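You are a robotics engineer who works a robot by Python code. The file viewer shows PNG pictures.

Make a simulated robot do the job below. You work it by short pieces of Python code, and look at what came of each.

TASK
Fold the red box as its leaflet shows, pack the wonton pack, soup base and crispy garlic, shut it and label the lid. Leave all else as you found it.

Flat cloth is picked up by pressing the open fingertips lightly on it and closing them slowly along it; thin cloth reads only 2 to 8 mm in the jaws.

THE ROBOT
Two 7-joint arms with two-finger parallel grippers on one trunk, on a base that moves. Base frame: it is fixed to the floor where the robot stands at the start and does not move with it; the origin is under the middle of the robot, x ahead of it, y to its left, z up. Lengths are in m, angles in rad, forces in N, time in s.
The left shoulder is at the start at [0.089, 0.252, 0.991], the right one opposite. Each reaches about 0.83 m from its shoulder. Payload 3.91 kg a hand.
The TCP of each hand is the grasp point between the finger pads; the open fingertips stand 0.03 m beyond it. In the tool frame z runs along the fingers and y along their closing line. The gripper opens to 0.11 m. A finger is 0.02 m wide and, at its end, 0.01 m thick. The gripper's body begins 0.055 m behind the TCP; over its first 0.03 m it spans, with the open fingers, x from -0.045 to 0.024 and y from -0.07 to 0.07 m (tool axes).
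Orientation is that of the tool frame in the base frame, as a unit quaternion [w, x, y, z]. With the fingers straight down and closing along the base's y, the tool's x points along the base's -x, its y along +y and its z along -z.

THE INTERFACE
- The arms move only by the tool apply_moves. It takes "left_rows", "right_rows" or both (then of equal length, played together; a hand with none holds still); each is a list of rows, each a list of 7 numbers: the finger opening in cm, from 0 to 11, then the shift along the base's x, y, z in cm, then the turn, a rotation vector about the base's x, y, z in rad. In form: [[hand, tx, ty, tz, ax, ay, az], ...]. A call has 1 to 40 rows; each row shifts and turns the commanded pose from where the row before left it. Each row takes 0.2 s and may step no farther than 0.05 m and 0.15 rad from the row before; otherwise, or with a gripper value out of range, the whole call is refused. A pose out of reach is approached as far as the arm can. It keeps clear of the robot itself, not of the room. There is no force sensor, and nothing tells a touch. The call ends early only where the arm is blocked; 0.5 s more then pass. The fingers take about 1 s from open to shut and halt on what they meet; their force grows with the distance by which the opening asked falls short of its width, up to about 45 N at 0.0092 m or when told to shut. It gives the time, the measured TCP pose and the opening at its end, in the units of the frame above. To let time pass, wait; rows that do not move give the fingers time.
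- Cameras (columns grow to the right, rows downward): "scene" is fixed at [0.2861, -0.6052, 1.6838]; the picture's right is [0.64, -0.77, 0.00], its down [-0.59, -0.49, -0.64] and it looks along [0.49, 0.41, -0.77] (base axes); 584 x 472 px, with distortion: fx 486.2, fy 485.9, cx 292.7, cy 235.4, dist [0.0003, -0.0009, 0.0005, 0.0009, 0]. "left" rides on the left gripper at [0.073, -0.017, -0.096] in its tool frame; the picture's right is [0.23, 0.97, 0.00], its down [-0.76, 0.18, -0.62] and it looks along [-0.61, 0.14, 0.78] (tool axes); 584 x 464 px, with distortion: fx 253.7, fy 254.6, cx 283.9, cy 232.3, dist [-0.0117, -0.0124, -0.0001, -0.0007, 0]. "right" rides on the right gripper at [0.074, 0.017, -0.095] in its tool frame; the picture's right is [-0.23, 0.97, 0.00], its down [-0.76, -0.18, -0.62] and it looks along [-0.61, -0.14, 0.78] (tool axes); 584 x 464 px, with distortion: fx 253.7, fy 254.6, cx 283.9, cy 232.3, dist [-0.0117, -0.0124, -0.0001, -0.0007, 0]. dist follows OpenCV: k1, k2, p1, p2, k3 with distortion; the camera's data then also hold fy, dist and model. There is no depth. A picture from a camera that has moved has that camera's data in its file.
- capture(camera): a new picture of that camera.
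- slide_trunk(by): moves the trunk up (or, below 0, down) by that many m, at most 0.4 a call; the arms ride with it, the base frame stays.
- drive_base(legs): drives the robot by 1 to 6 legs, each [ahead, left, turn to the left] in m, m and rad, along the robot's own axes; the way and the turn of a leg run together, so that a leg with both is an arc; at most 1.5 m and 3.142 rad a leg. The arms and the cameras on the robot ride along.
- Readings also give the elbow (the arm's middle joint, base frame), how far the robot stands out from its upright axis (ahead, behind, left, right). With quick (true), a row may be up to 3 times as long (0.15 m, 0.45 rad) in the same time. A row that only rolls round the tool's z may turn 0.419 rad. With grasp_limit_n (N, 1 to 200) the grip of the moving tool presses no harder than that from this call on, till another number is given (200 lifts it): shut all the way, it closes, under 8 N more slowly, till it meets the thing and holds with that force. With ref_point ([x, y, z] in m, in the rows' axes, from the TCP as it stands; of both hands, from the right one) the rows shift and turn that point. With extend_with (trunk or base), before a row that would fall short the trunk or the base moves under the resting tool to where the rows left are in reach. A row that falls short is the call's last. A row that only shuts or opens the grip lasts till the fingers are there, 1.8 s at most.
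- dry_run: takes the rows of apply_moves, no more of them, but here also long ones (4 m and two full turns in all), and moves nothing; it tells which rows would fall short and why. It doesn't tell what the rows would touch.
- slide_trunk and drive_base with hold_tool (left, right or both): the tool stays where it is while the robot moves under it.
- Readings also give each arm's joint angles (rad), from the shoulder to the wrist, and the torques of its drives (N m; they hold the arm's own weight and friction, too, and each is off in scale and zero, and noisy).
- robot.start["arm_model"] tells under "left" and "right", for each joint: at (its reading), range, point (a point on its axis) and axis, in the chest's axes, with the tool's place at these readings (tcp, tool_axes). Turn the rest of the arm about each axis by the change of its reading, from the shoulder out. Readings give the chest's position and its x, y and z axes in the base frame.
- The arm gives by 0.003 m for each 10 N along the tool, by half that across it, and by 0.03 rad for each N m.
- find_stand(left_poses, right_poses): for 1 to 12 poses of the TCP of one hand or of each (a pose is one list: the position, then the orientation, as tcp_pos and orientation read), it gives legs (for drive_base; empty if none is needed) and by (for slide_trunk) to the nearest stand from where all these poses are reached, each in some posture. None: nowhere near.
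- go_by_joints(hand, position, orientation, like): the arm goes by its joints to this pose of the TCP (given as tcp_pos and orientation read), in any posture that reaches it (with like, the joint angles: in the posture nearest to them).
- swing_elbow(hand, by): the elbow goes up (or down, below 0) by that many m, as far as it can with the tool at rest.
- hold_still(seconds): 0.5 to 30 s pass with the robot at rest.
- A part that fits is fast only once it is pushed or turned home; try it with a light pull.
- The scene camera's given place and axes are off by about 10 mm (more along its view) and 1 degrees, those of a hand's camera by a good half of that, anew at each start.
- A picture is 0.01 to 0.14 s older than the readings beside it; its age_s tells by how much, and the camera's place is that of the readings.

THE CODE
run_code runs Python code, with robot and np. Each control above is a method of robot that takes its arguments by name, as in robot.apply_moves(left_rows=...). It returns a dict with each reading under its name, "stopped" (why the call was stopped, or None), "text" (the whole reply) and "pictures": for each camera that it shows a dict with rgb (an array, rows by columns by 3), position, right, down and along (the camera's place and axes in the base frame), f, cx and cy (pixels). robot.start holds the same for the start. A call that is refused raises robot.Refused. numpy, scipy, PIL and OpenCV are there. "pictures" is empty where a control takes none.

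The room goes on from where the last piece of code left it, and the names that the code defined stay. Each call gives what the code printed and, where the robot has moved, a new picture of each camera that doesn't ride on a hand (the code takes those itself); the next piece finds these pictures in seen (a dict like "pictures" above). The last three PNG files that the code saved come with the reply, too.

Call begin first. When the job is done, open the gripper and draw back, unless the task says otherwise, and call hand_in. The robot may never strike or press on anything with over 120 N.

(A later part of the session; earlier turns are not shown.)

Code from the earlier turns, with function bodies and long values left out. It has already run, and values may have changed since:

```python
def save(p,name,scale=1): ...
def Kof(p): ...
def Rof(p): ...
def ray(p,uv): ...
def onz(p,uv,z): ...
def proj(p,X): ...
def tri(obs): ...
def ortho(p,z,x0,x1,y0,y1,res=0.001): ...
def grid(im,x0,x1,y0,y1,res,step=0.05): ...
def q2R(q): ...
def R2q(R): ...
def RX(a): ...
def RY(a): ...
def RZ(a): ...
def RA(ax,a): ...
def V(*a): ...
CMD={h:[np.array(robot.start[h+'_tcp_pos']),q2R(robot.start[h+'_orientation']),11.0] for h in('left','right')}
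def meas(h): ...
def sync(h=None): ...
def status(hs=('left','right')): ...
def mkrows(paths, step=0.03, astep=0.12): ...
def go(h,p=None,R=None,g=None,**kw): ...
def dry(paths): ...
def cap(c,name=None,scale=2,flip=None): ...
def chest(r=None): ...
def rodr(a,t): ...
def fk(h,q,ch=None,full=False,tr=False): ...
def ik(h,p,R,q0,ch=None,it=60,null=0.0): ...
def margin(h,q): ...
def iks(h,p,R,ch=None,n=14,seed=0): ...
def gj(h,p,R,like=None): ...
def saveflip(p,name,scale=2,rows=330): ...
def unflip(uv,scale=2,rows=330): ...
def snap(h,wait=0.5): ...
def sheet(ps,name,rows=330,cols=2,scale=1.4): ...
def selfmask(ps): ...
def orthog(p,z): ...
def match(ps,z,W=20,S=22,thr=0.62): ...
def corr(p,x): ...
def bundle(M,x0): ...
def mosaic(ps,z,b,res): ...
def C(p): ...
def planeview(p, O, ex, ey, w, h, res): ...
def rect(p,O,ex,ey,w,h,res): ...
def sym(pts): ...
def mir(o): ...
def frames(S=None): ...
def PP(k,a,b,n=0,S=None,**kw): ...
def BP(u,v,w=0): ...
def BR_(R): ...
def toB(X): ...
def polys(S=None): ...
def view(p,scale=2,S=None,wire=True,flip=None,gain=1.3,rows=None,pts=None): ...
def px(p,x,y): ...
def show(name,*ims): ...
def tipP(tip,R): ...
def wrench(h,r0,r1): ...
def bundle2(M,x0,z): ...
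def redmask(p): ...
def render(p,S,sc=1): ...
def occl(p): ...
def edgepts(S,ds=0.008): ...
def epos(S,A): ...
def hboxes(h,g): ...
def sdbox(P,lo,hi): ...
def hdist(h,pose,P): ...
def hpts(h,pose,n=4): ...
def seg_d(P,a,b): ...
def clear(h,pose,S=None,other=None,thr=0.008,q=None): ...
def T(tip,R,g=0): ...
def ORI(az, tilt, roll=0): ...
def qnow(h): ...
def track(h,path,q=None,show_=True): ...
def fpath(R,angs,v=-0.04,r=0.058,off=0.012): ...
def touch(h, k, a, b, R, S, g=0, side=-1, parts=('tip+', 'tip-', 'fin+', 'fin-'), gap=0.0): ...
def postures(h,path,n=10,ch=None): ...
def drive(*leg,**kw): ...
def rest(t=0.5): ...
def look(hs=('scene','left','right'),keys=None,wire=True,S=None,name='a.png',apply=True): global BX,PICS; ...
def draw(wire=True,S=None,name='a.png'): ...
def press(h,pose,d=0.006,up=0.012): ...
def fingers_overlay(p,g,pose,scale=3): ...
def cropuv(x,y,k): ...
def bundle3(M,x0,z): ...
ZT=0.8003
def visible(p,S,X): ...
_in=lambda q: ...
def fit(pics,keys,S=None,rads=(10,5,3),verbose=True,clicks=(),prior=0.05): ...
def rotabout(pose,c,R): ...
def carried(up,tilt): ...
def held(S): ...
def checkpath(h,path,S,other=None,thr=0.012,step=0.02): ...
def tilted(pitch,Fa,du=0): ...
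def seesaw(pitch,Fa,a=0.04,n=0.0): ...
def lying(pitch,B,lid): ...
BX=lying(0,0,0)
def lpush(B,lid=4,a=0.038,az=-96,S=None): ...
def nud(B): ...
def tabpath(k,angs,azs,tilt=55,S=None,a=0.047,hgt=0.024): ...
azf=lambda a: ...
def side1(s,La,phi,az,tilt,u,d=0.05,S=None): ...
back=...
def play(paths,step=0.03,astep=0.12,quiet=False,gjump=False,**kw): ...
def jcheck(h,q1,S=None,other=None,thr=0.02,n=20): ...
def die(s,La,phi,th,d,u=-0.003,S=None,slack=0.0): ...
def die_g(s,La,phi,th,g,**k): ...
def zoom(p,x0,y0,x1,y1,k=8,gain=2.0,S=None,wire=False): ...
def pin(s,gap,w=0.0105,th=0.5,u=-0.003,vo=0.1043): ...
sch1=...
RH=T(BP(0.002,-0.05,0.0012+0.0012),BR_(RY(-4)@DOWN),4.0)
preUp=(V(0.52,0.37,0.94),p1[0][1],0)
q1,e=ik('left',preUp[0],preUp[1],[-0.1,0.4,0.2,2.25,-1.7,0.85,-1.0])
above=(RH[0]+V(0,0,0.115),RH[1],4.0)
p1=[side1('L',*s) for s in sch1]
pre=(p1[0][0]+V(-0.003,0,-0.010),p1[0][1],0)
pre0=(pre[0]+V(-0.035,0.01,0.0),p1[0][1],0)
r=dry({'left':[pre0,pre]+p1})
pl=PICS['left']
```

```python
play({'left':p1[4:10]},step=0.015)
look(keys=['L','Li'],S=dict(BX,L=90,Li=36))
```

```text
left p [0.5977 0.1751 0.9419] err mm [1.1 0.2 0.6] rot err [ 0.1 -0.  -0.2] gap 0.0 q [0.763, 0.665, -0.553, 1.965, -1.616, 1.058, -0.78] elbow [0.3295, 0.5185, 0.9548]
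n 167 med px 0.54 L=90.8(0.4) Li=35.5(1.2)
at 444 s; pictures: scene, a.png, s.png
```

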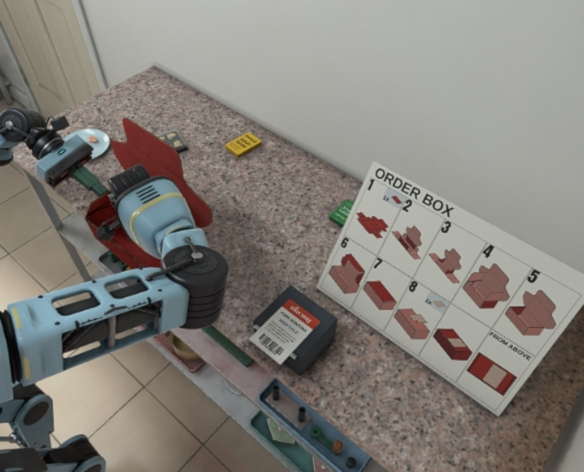

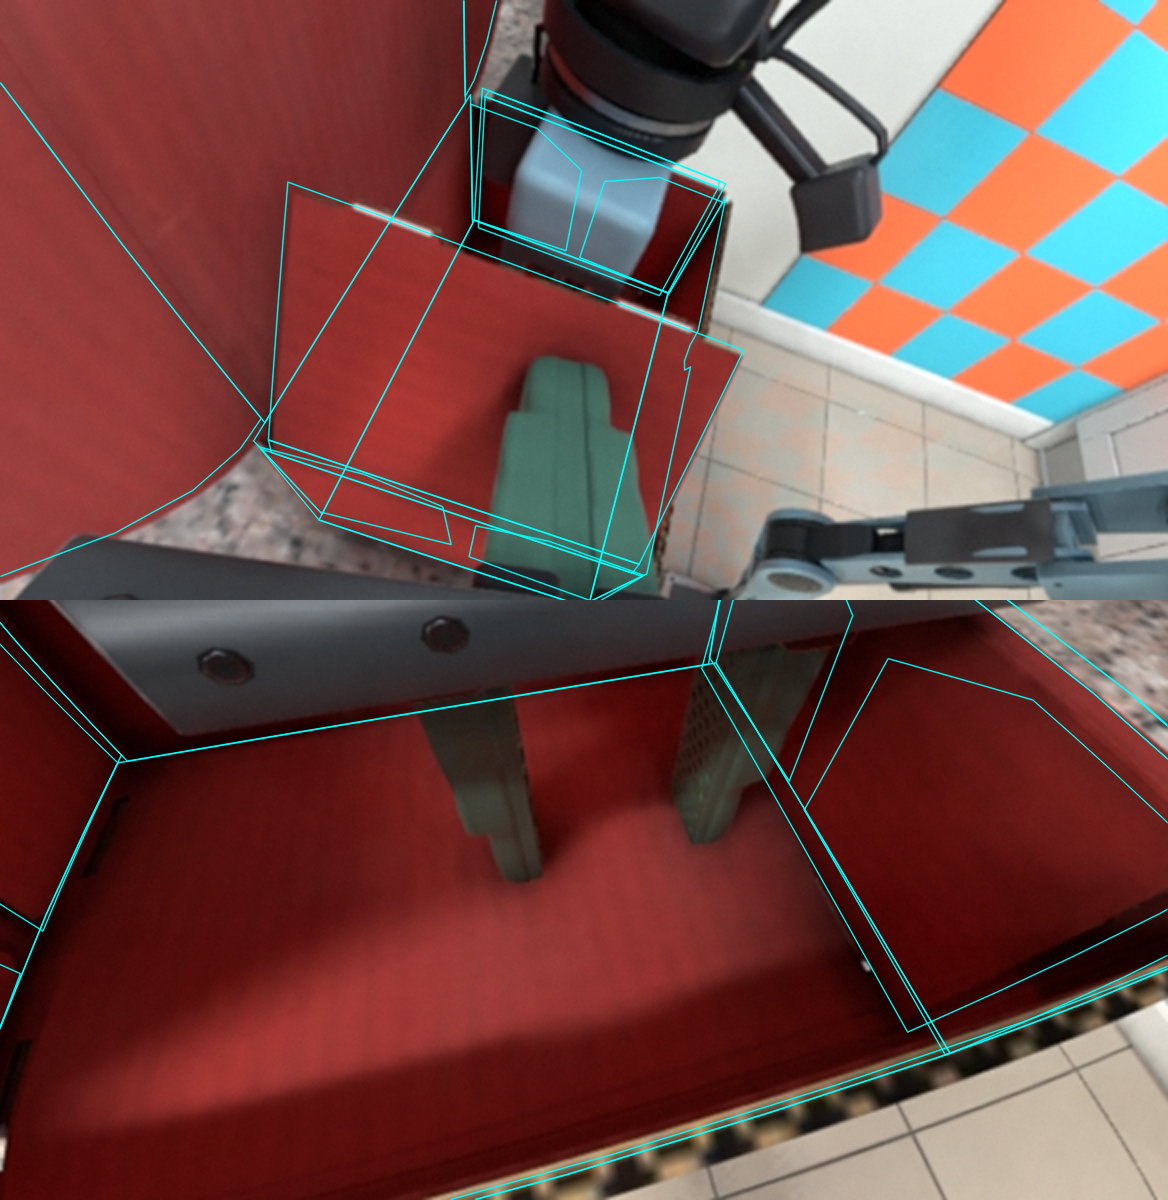

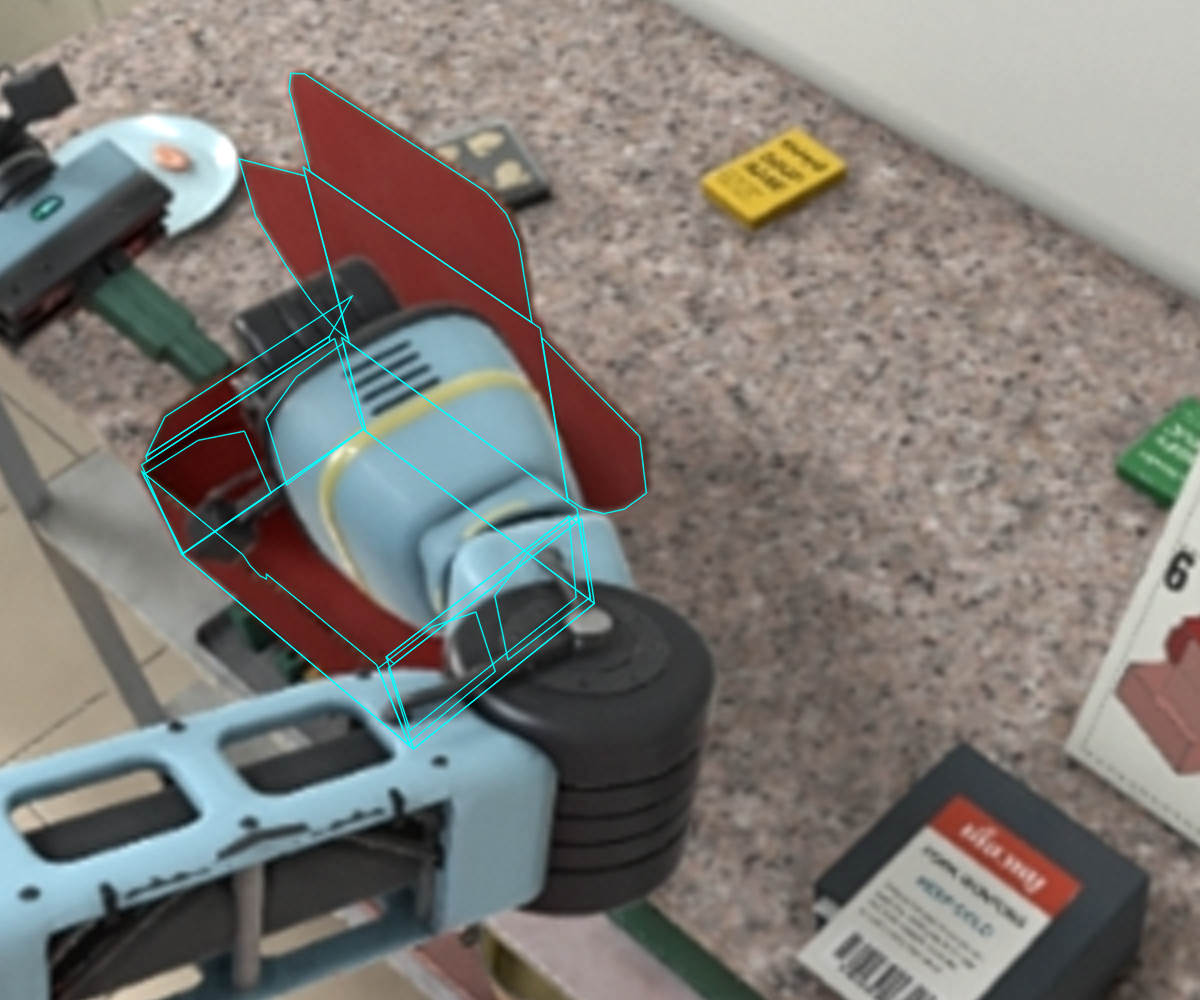

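```python
RHm=(meas('right')[0],meas('right')[1],4.0)
for phi in (50,64,72,78,85,92,103): print(phi,{k:v for k,v in clear('right',RHm,dict(BX,L=91.5,Li=phi),thr=0.015).items() if 'Li' in k})
print(hboxes('right',4.0))
```

```text
50 {}
64 {}
72 {'body/Li': 14.4}
78 {'body/Li': 12.3}
85 {'body/Li': 10.8}
92 {'body/Li': 12.9}
103 {}
[('tip+', (-0.01, 0.02, 0), (0.01, 0.03, 0.03)), ('tip-', (-0.01, -0.03, 0), (0.01, -0.02, 0.03)), ('fin+', (-0.011, 0.02, -0.055), (0.011, 0.0345, 0)), ('fin-', (-0.011, -0.0345, -0.055), (0.011, -0.02, 0)), ('body', (-0.025, -0.057, -0.102), (0.025, 0.057, -0.055)), ('sbox', (-0.045, -0.025, -0.095), (-0.024, 0.025, -0.058)), ('wrist', (-0.033, -0.033, -0.16), (0.033, 0.033, -0.1)), ('joint', (-0.045, -0.045, -0.235), (0.045, 0.045, -0.15)), ('cam', (0.066, -0.0049999999999999975, -0.126), (0.104, 0.039, -0.09)), ('camarm', (0.03, 0.007000000000000001, -0.13), (0.07, 0.027000000000000003, -0.105))]
at 444 s; pictures: none, as the robot has not moved
```

```python
play({'left':p1[10:13]},step=0.012)
look(keys=['L','Li'],S=dict(BX,L=91,Li=78))
```

```text
left p [0.603  0.1485 0.9199] err mm [-0.5  0.3  0.5] rot err [-0.1 -0.  -0.2] gap 0.0 q [0.904, 0.597, -0.702, 1.918, -1.796, 1.182, -0.644] elbow [0.3666, 0.4971, 0.9596]
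n 150 med px 0.49 L=91.5(0.4) Li=73.1(1.1)
at 446 s; pictures: scene, a.png, s.png
```

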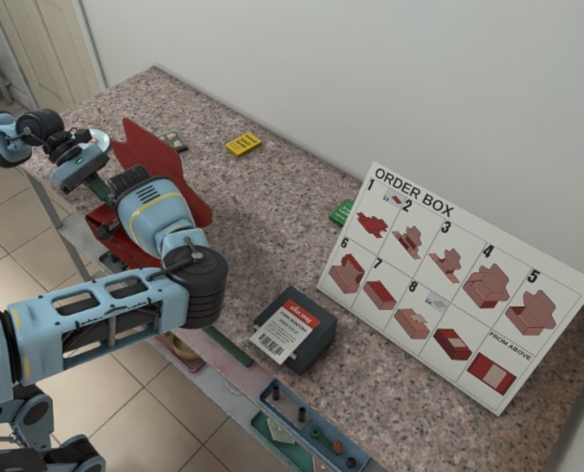

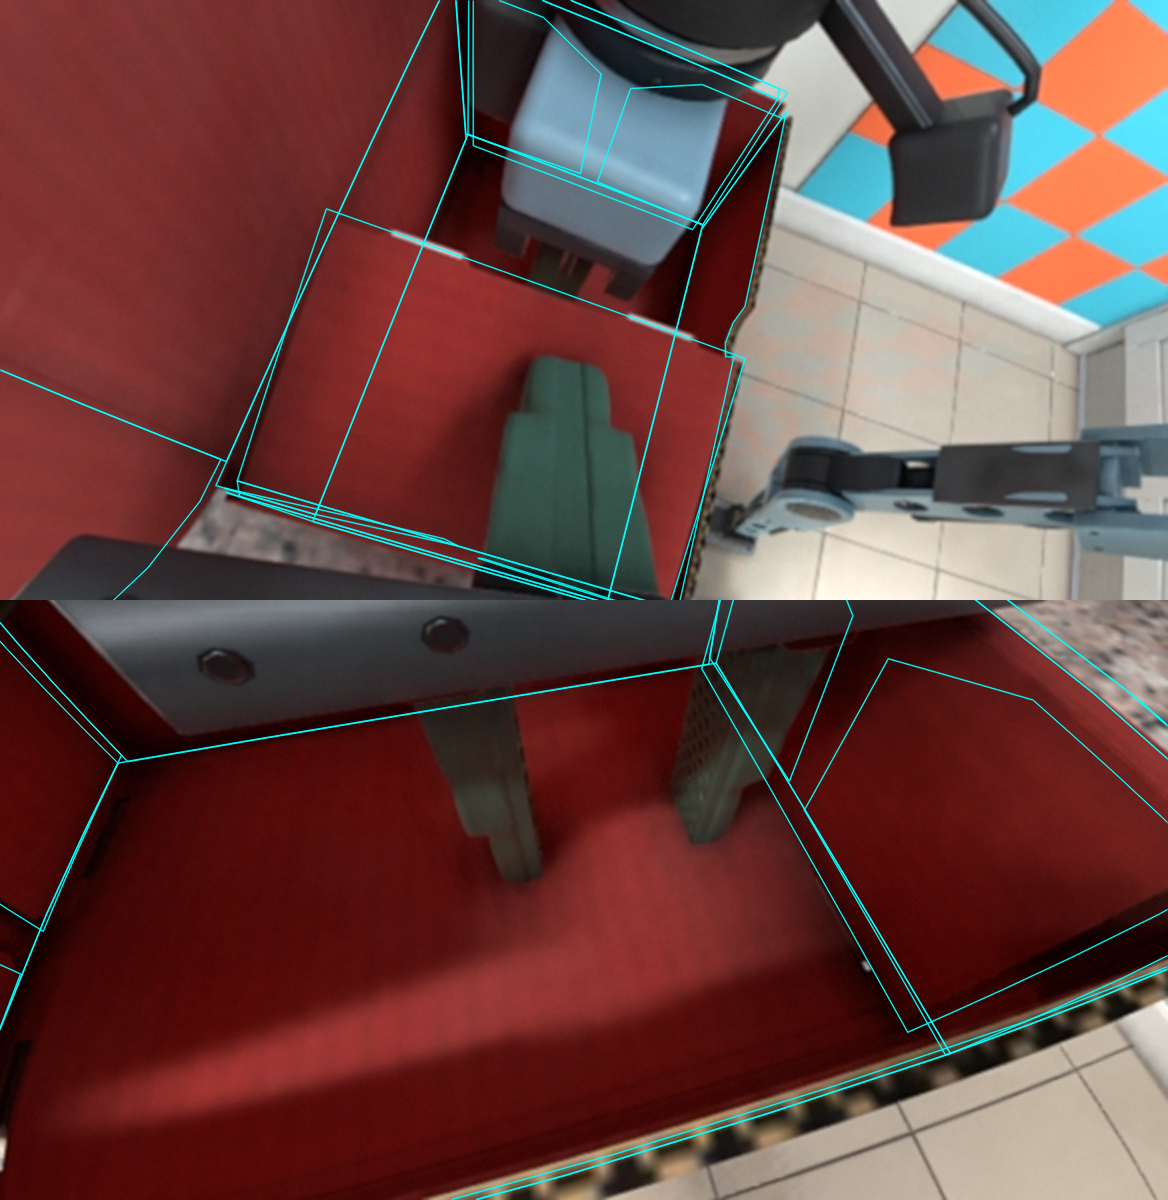

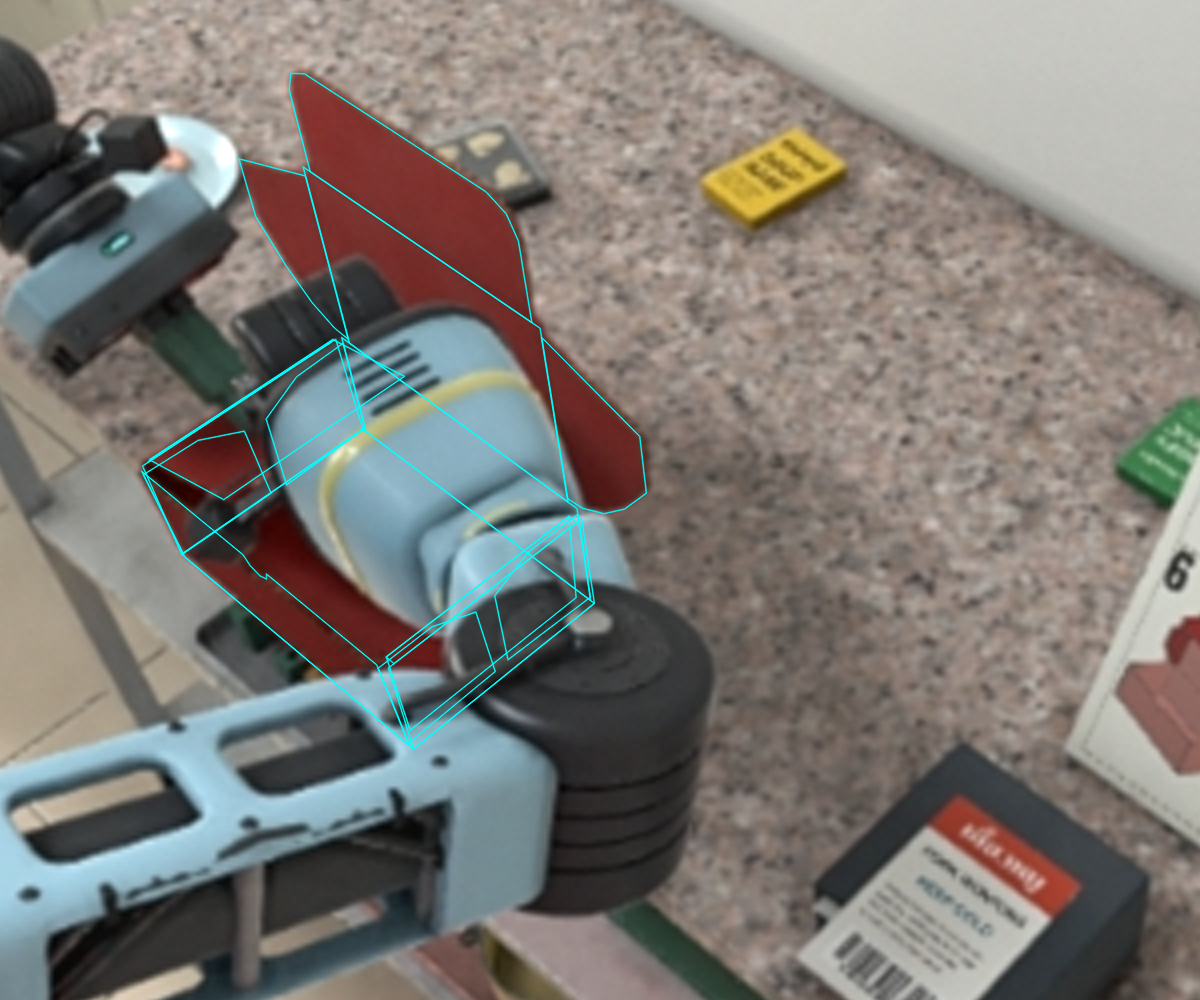

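```python
ok=play({'left':p1[13:]},step=0.01)
look(keys=['L','Li'],S=dict(BX,L=91,Li=118))
print([np.round(b[0],3) for b in back] if isinstance(back,list) else back)
```

```text
left p [0.607  0.1438 0.8867] err mm [ 1.2 -0.4  0.8] rot err [-0.2  0.1 -0.2] gap 0.0 q [0.934, 0.565, -0.78, 1.864, -1.899, 1.218, -0.611] elbow [0.3788, 0.4852, 0.9596]
n 150 med px 0.49 L=89.0(0.2) Li=115.8(0.3)
[np.int64(90), np.int64(86), np.int64(80), np.int64(73), np.int64(66), np.int64(58)]
at 448 s; pictures: scene, a.png, s.png
```

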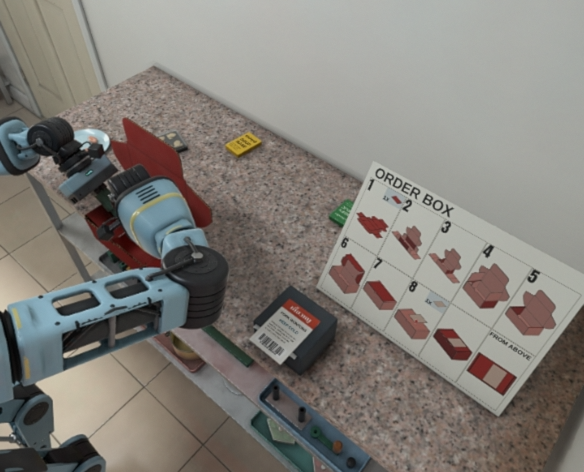

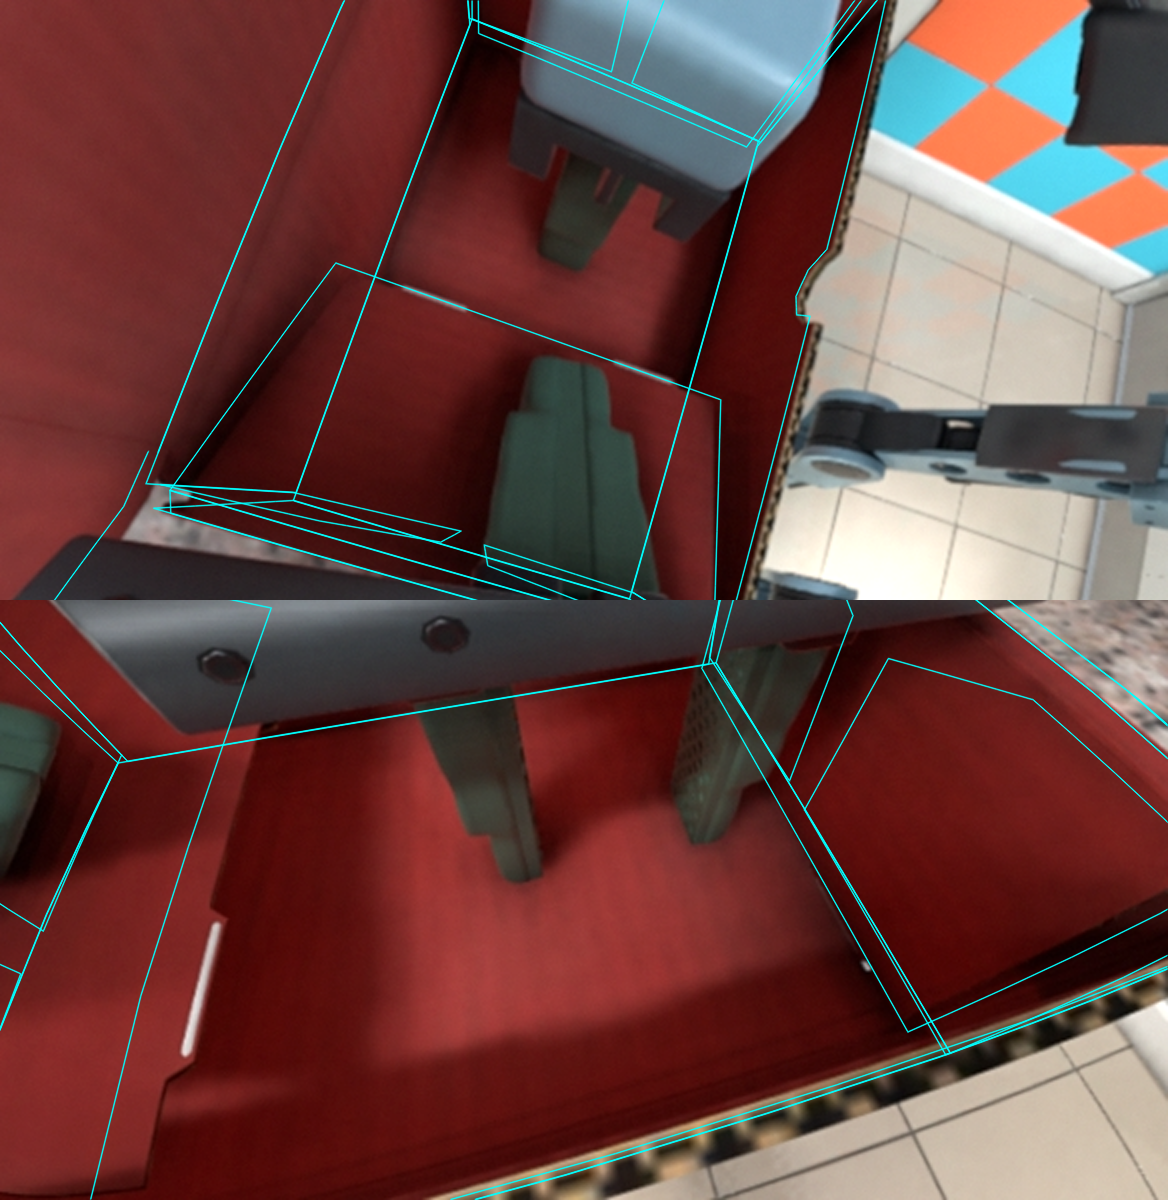

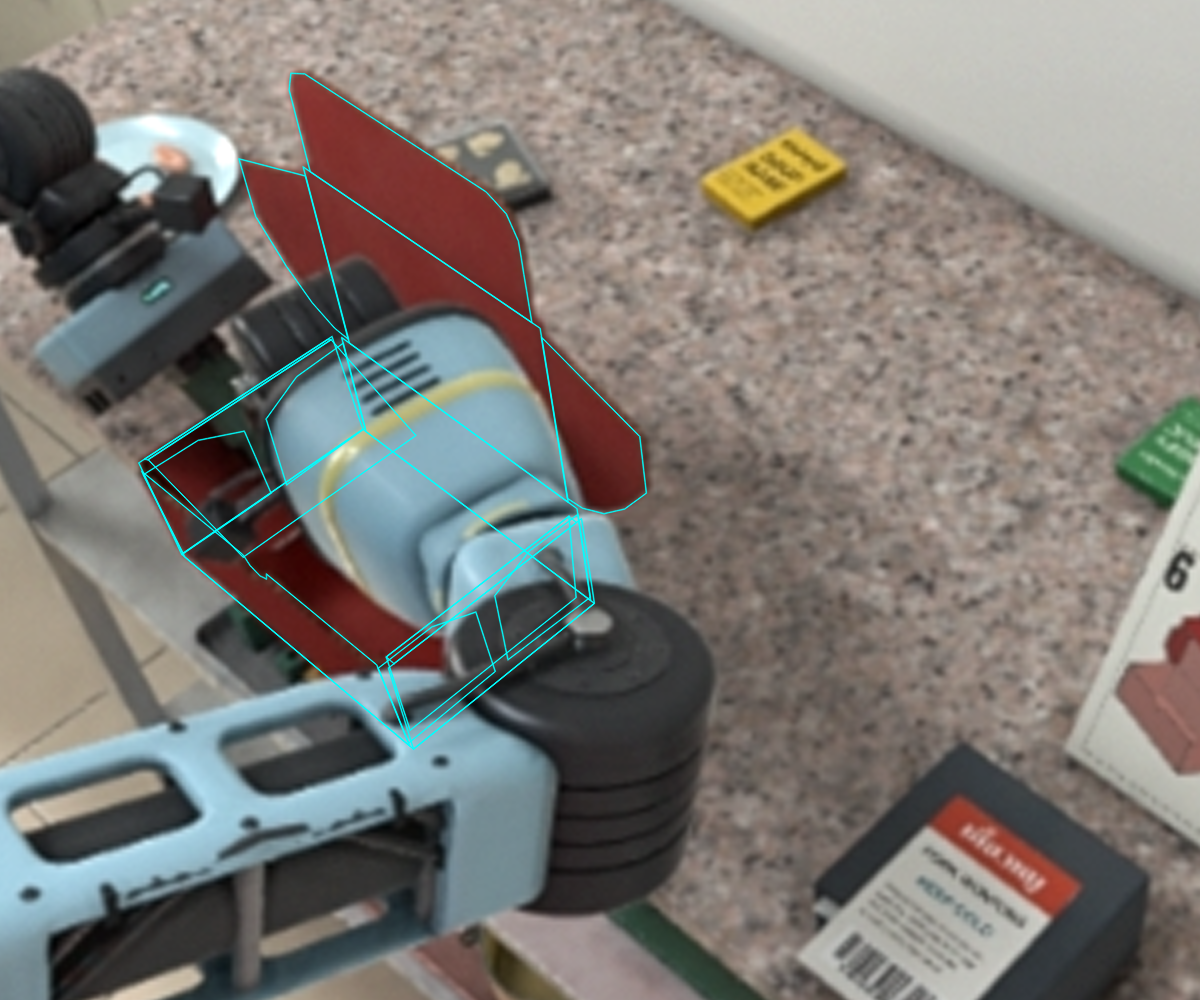

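```python
print(back)
pb=[side1('L',*s) for s in back]
away=(pb[-1][0]+V(-0.01,0.03,0.05),pb[-1][1],0)
checkpath('left',pb+[away],dict(BX,L=66,Li=76),CMD['right'])
play({'left':pb+[away]},step=0.015)
look(keys=['L','Li'],S=dict(BX,L=66,Li=74))
```

```text
[(90, 105, 82, 45, -0.01), (86, 90, 82, 48, -0.01), (80, 75, 82, 52, -0.012), (73, 60, 82, 56, -0.012), (66, 45, 82, 60, -0.012), (58, 30, 82, 64, -0.014)]
left 13 steps; nearest: {'fin+/Li': (-8.3, 0), 'fin-/Li': (-8.4, 0), 'tip+/Li': (-6.2, 3), 'tip-/Li': (-6.0, 3)}
left p [0.5924 0.2886 0.9876] err mm [-0.3  1.4  1.3] rot err [ 0.2 -0.2  0.2] gap 0.0 q [0.691, 0.899, -0.326, 1.936, -1.246, 1.169, -0.997] elbow [0.2987, 0.5796, 0.999]
n 208 med px 0.68 L=73.5(0.8) Li=85.3(0.9)
at 452 s; pictures: scene, a.png, s.png
```

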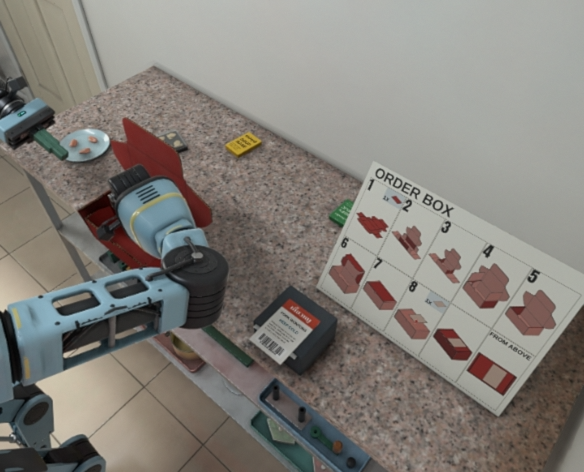

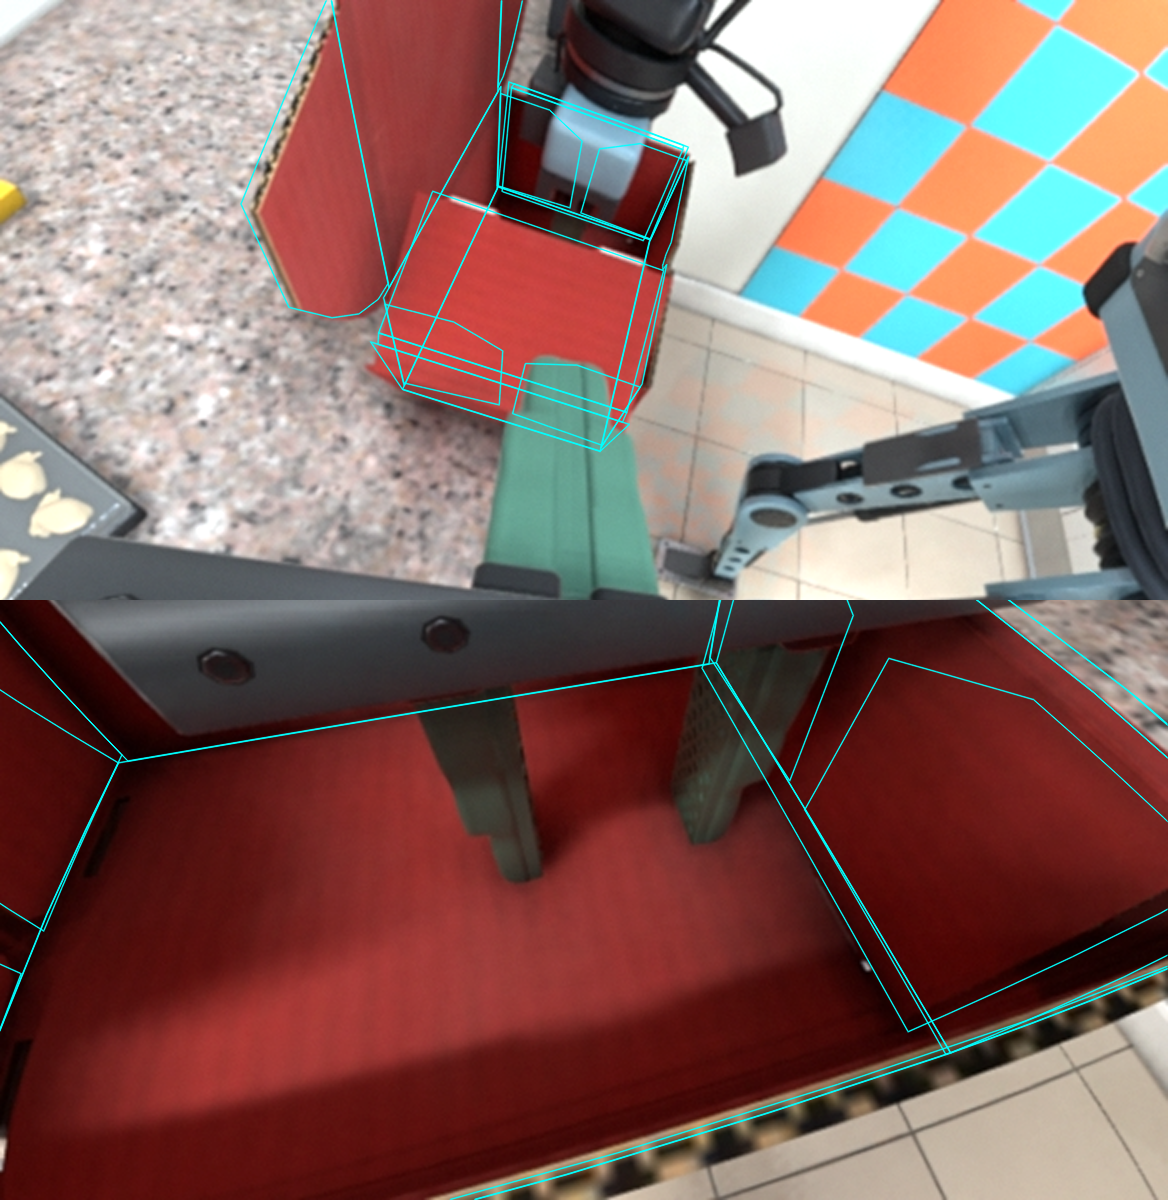

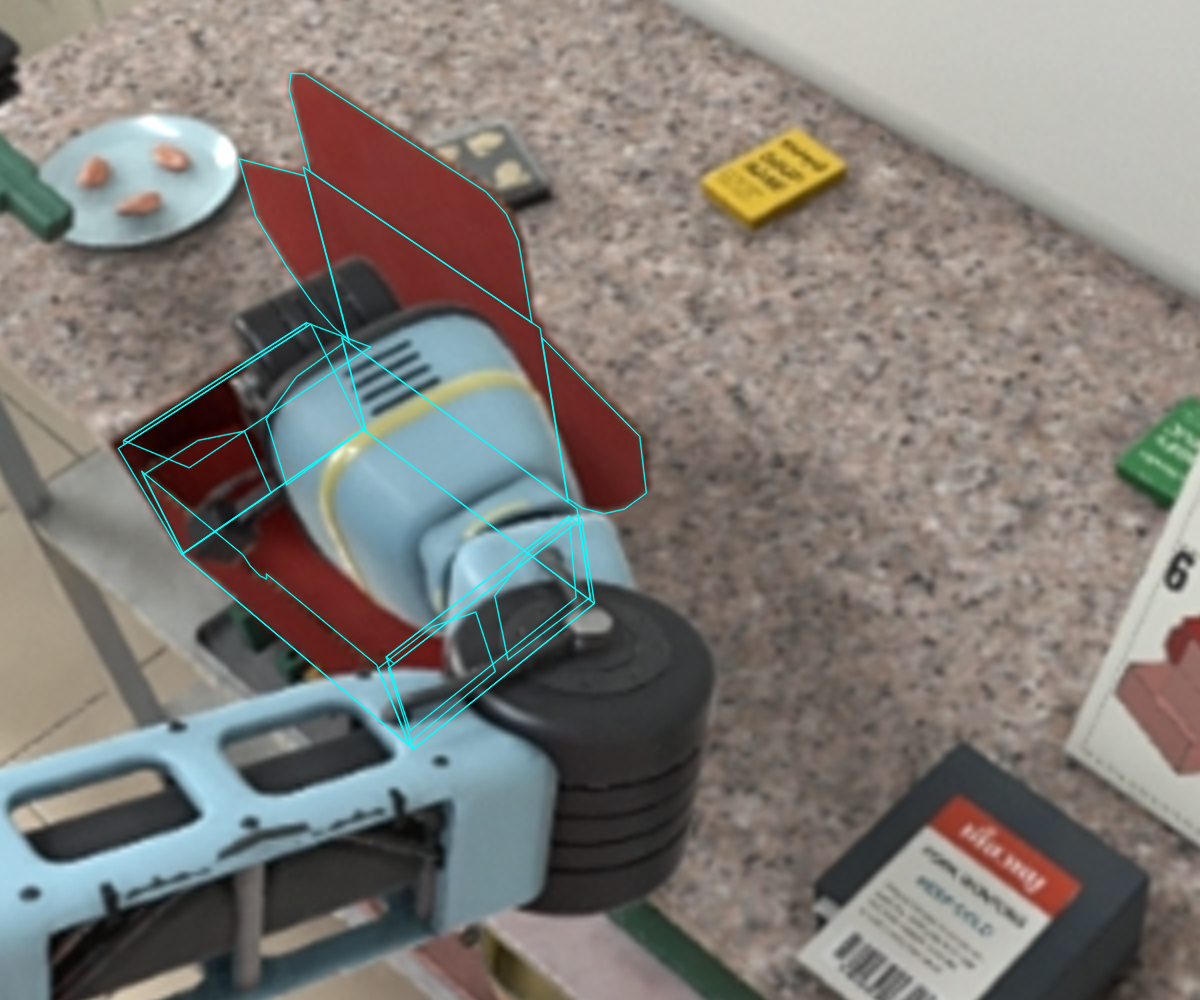

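```python
BX.update(L=67,Li=76)
schD=[(67,77,50,6.8),(74,80,44,6.8),(82,85,37,6.8),(90,92,30,6.8),(91,104,26,6.8),(91,116,22,6.8),(91,128,17,6.3),(91,138,12,5.6),(91,147,7,4.8),(91,154,3,4.0)]
pD=[]
for s in schD:
    P,hh,d=die_g('L',*s); pD.append(P); print(s,'hh %.3f d %.3f'%(hh,d),np.round(P[0],3),clear('left',P,dict(BX,L=s[0],Li=s[1]),RHm))
preD=(pD[0][0]-0.06*pD[0][1][:,2],pD[0][1],7.5)
checkpath('left',[preD],BX,RHm); track('left',[preD]+pD); r=dry({'left':[preD]+pD})
```

```text
(67, 77, 50, 6.8) hh 0.066 d 0.057 [0.617 0.207 0.907] {'tip+/L': 0.2, 'tip+/Ls': 5.3, 'tip-/Li': 0.5}
(74, 80, 44, 6.8) hh 0.062 d 0.056 [0.616 0.194 0.906] {'tip+/L': 0.7, 'tip+/Ls': 7.5, 'tip-/Li': 0.3}
(82, 85, 37, 6.8) hh 0.055 d 0.055 [0.616 0.179 0.901] {'tip+/L': -0.0, 'tip-/Li': -0.0}
(90, 92, 30, 6.8) hh 0.048 d 0.053 [0.616 0.166 0.892] {'tip+/FL': 4.5, 'tip+/BL': 7.1, 'tip+/L': 1.0, 'tip-/Li': 0.6}
(91, 104, 26, 6.8) hh 0.038 d 0.056 [0.616 0.162 0.882] {'tip+/FL': 3.7, 'tip+/BL': 6.4, 'tip+/L': 0.5, 'tip-/Li': 0.3}
(91, 116, 22, 6.8) hh 0.028 d 0.062 [0.616 0.159 0.871] {'tip+/FL': 3.9, 'tip+/BL': 6.5, 'tip+/L': 0.4, 'tip-/Li': 1.0}
(91, 128, 17, 6.3) hh 0.021 d 0.067 [0.616 0.159 0.86 ] {'tip+/FL': 4.2, 'tip+/BL': 6.6, 'tip+/L': 0.3, 'tip-/Li': 0.7}
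(91, 138, 12, 5.6) hh 0.016 d 0.070 [0.616 0.159 0.853] {'tip+/FL': 4.2, 'tip+/BL': 6.7, 'tip+/L': 0.5, 'fin+/L': 6.7, 'tip-/Li': -0.1}
(91, 147, 7, 4.8) hh 0.013 d 0.073 [0.616 0.16  0.847] {'tip+/FL': 4.2, 'fin+/FL': 7.9, 'tip+/BL': 6.9, 'tip+/L': 0.2, 'fin+/L': 4.4, 'tip-/Li': 0.9}
(91, 154, 3, 4.0) hh 0.012 d 0.072 [0.616 0.162 0.844] {'tip+/FL': 4.2, 'fin+/FL': 5.8, 'tip+/BL': 6.8, 'tip+/L': 0.1, 'fin+/L': 2.2, 'fin+/Ls': 4.5, 'tip-/Li': 0.7}
left 12 steps; nearest: {}
left track: min margin 0.45 err 0.0000 [ 1.59  0.47 -1.61  1.67 -1.87  1.36 -1.92]
every row is in reach
at 452 s; pictures: scene
```

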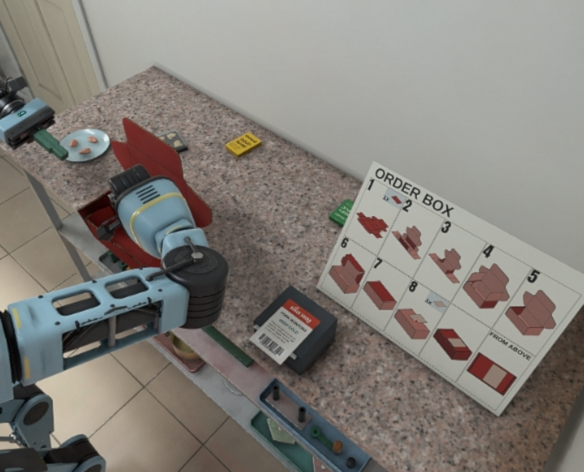

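```python
schD=[(67,77,50,6.8),(74,80,44,6.8),(82,85,37,6.8),(90,92,30,6.8),(91,104,26,6.8),(91,116,22,6.6),(91,128,17,6.0),(91,138,12,5.3),(91,147,7,4.5),(91,154,3,3.85)]
play({'left':[preD]})
S1=look(keys=['x','y','yaw','L','Li'],apply=False)
```

```text
left p [0.6191 0.2522 0.9451] err mm [ 1.7 -0.8 -0.5] rot err [-0.1 -0.2 -0.1] gap 0.0748 q [0.892, 0.714, -0.483, 1.796, -1.517, 1.415, -2.541] elbow [0.3555, 0.5332, 0.9806]
n 319 med px 0.55 x=0.6181 y=0.0758 yaw=-0.6(0.1) L=64.8(0.5) Li=82.0(3.9)
at 456 s; pictures: scene, a.png, s.png
```

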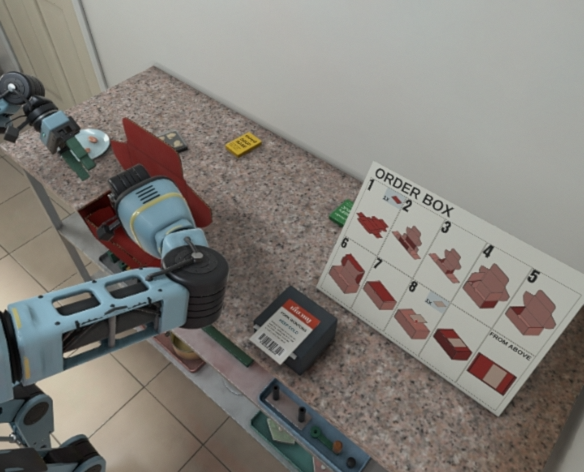

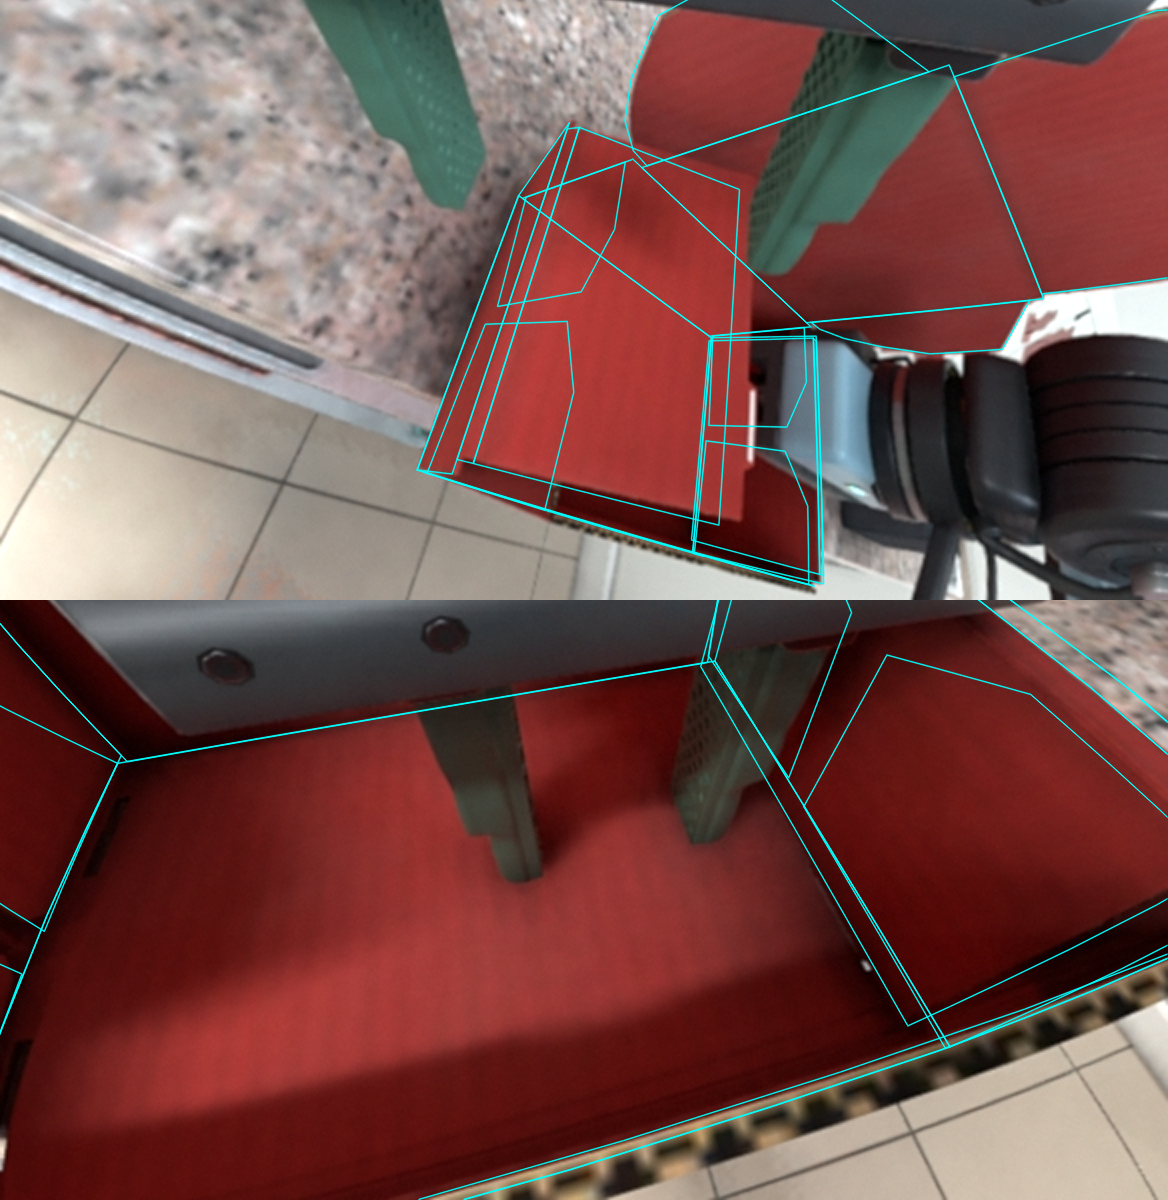

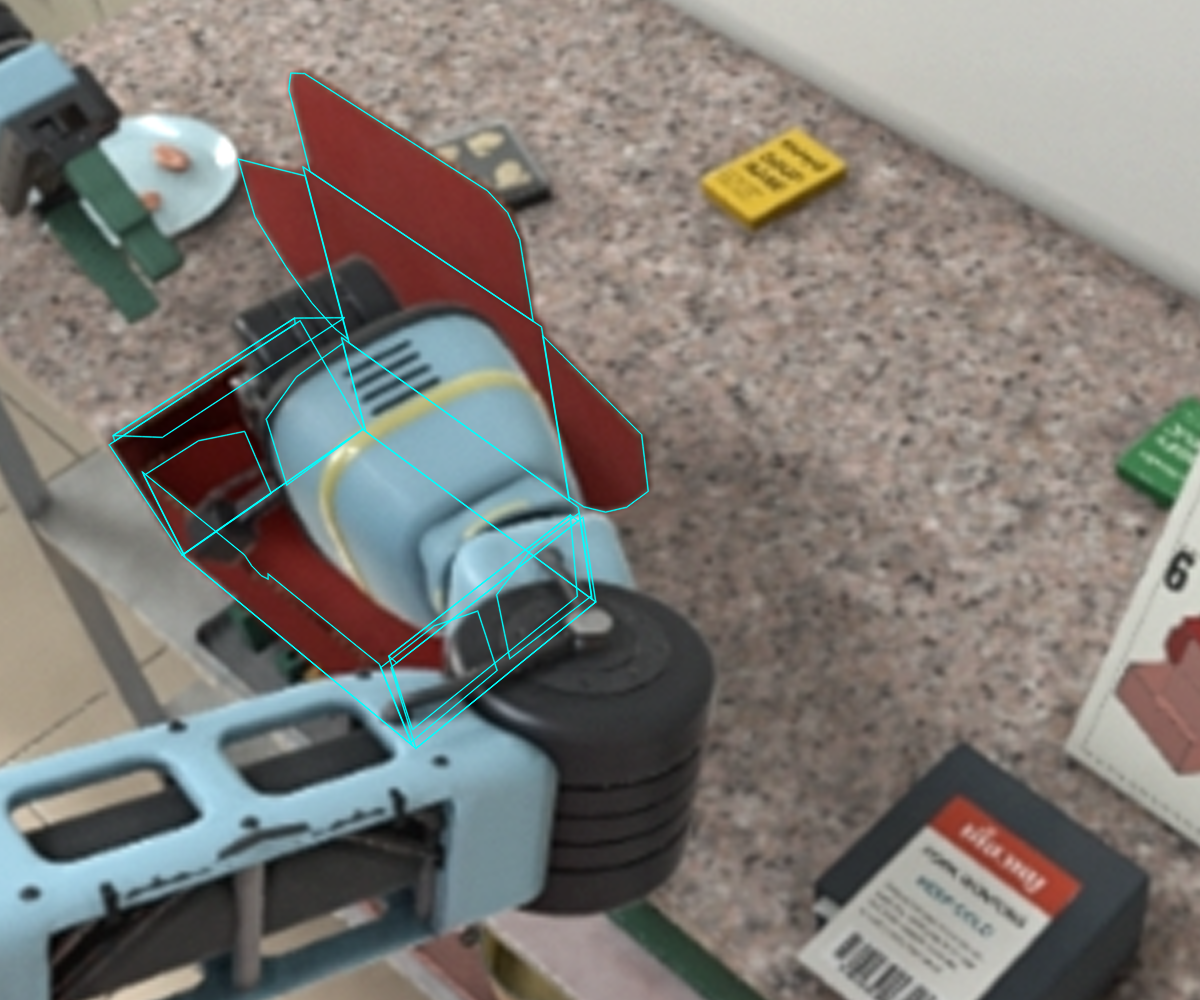

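```python
BX.update(x=0.618,y=0.0758,yaw=-0.7,L=65,Li=75)
schD[0]=(65,75,51,6.8)
pD=[die_g('L',*s)[0] for s in schD]
play({'left':[(pD[0][0]-0.02*pD[0][1][:,2],pD[0][1],6.8)]},quiet=True)
play({'left':pD[:8]},step=0.008,astep=0.06,gjump=True)
look(S=dict(BX,L=91,Li=138))
```

```text
left p [0.616  0.1604 0.8583] err mm [-0.   0.4  1.7] rot err [ 0.1 -0.1  0.1] gap 0.0534 q [1.143, 0.426, -0.977, 1.728, -2.14, 1.651, -2.136] elbow [0.4325, 0.4373, 0.9832]
at 462 s; pictures: scene, a.png, s.png
```

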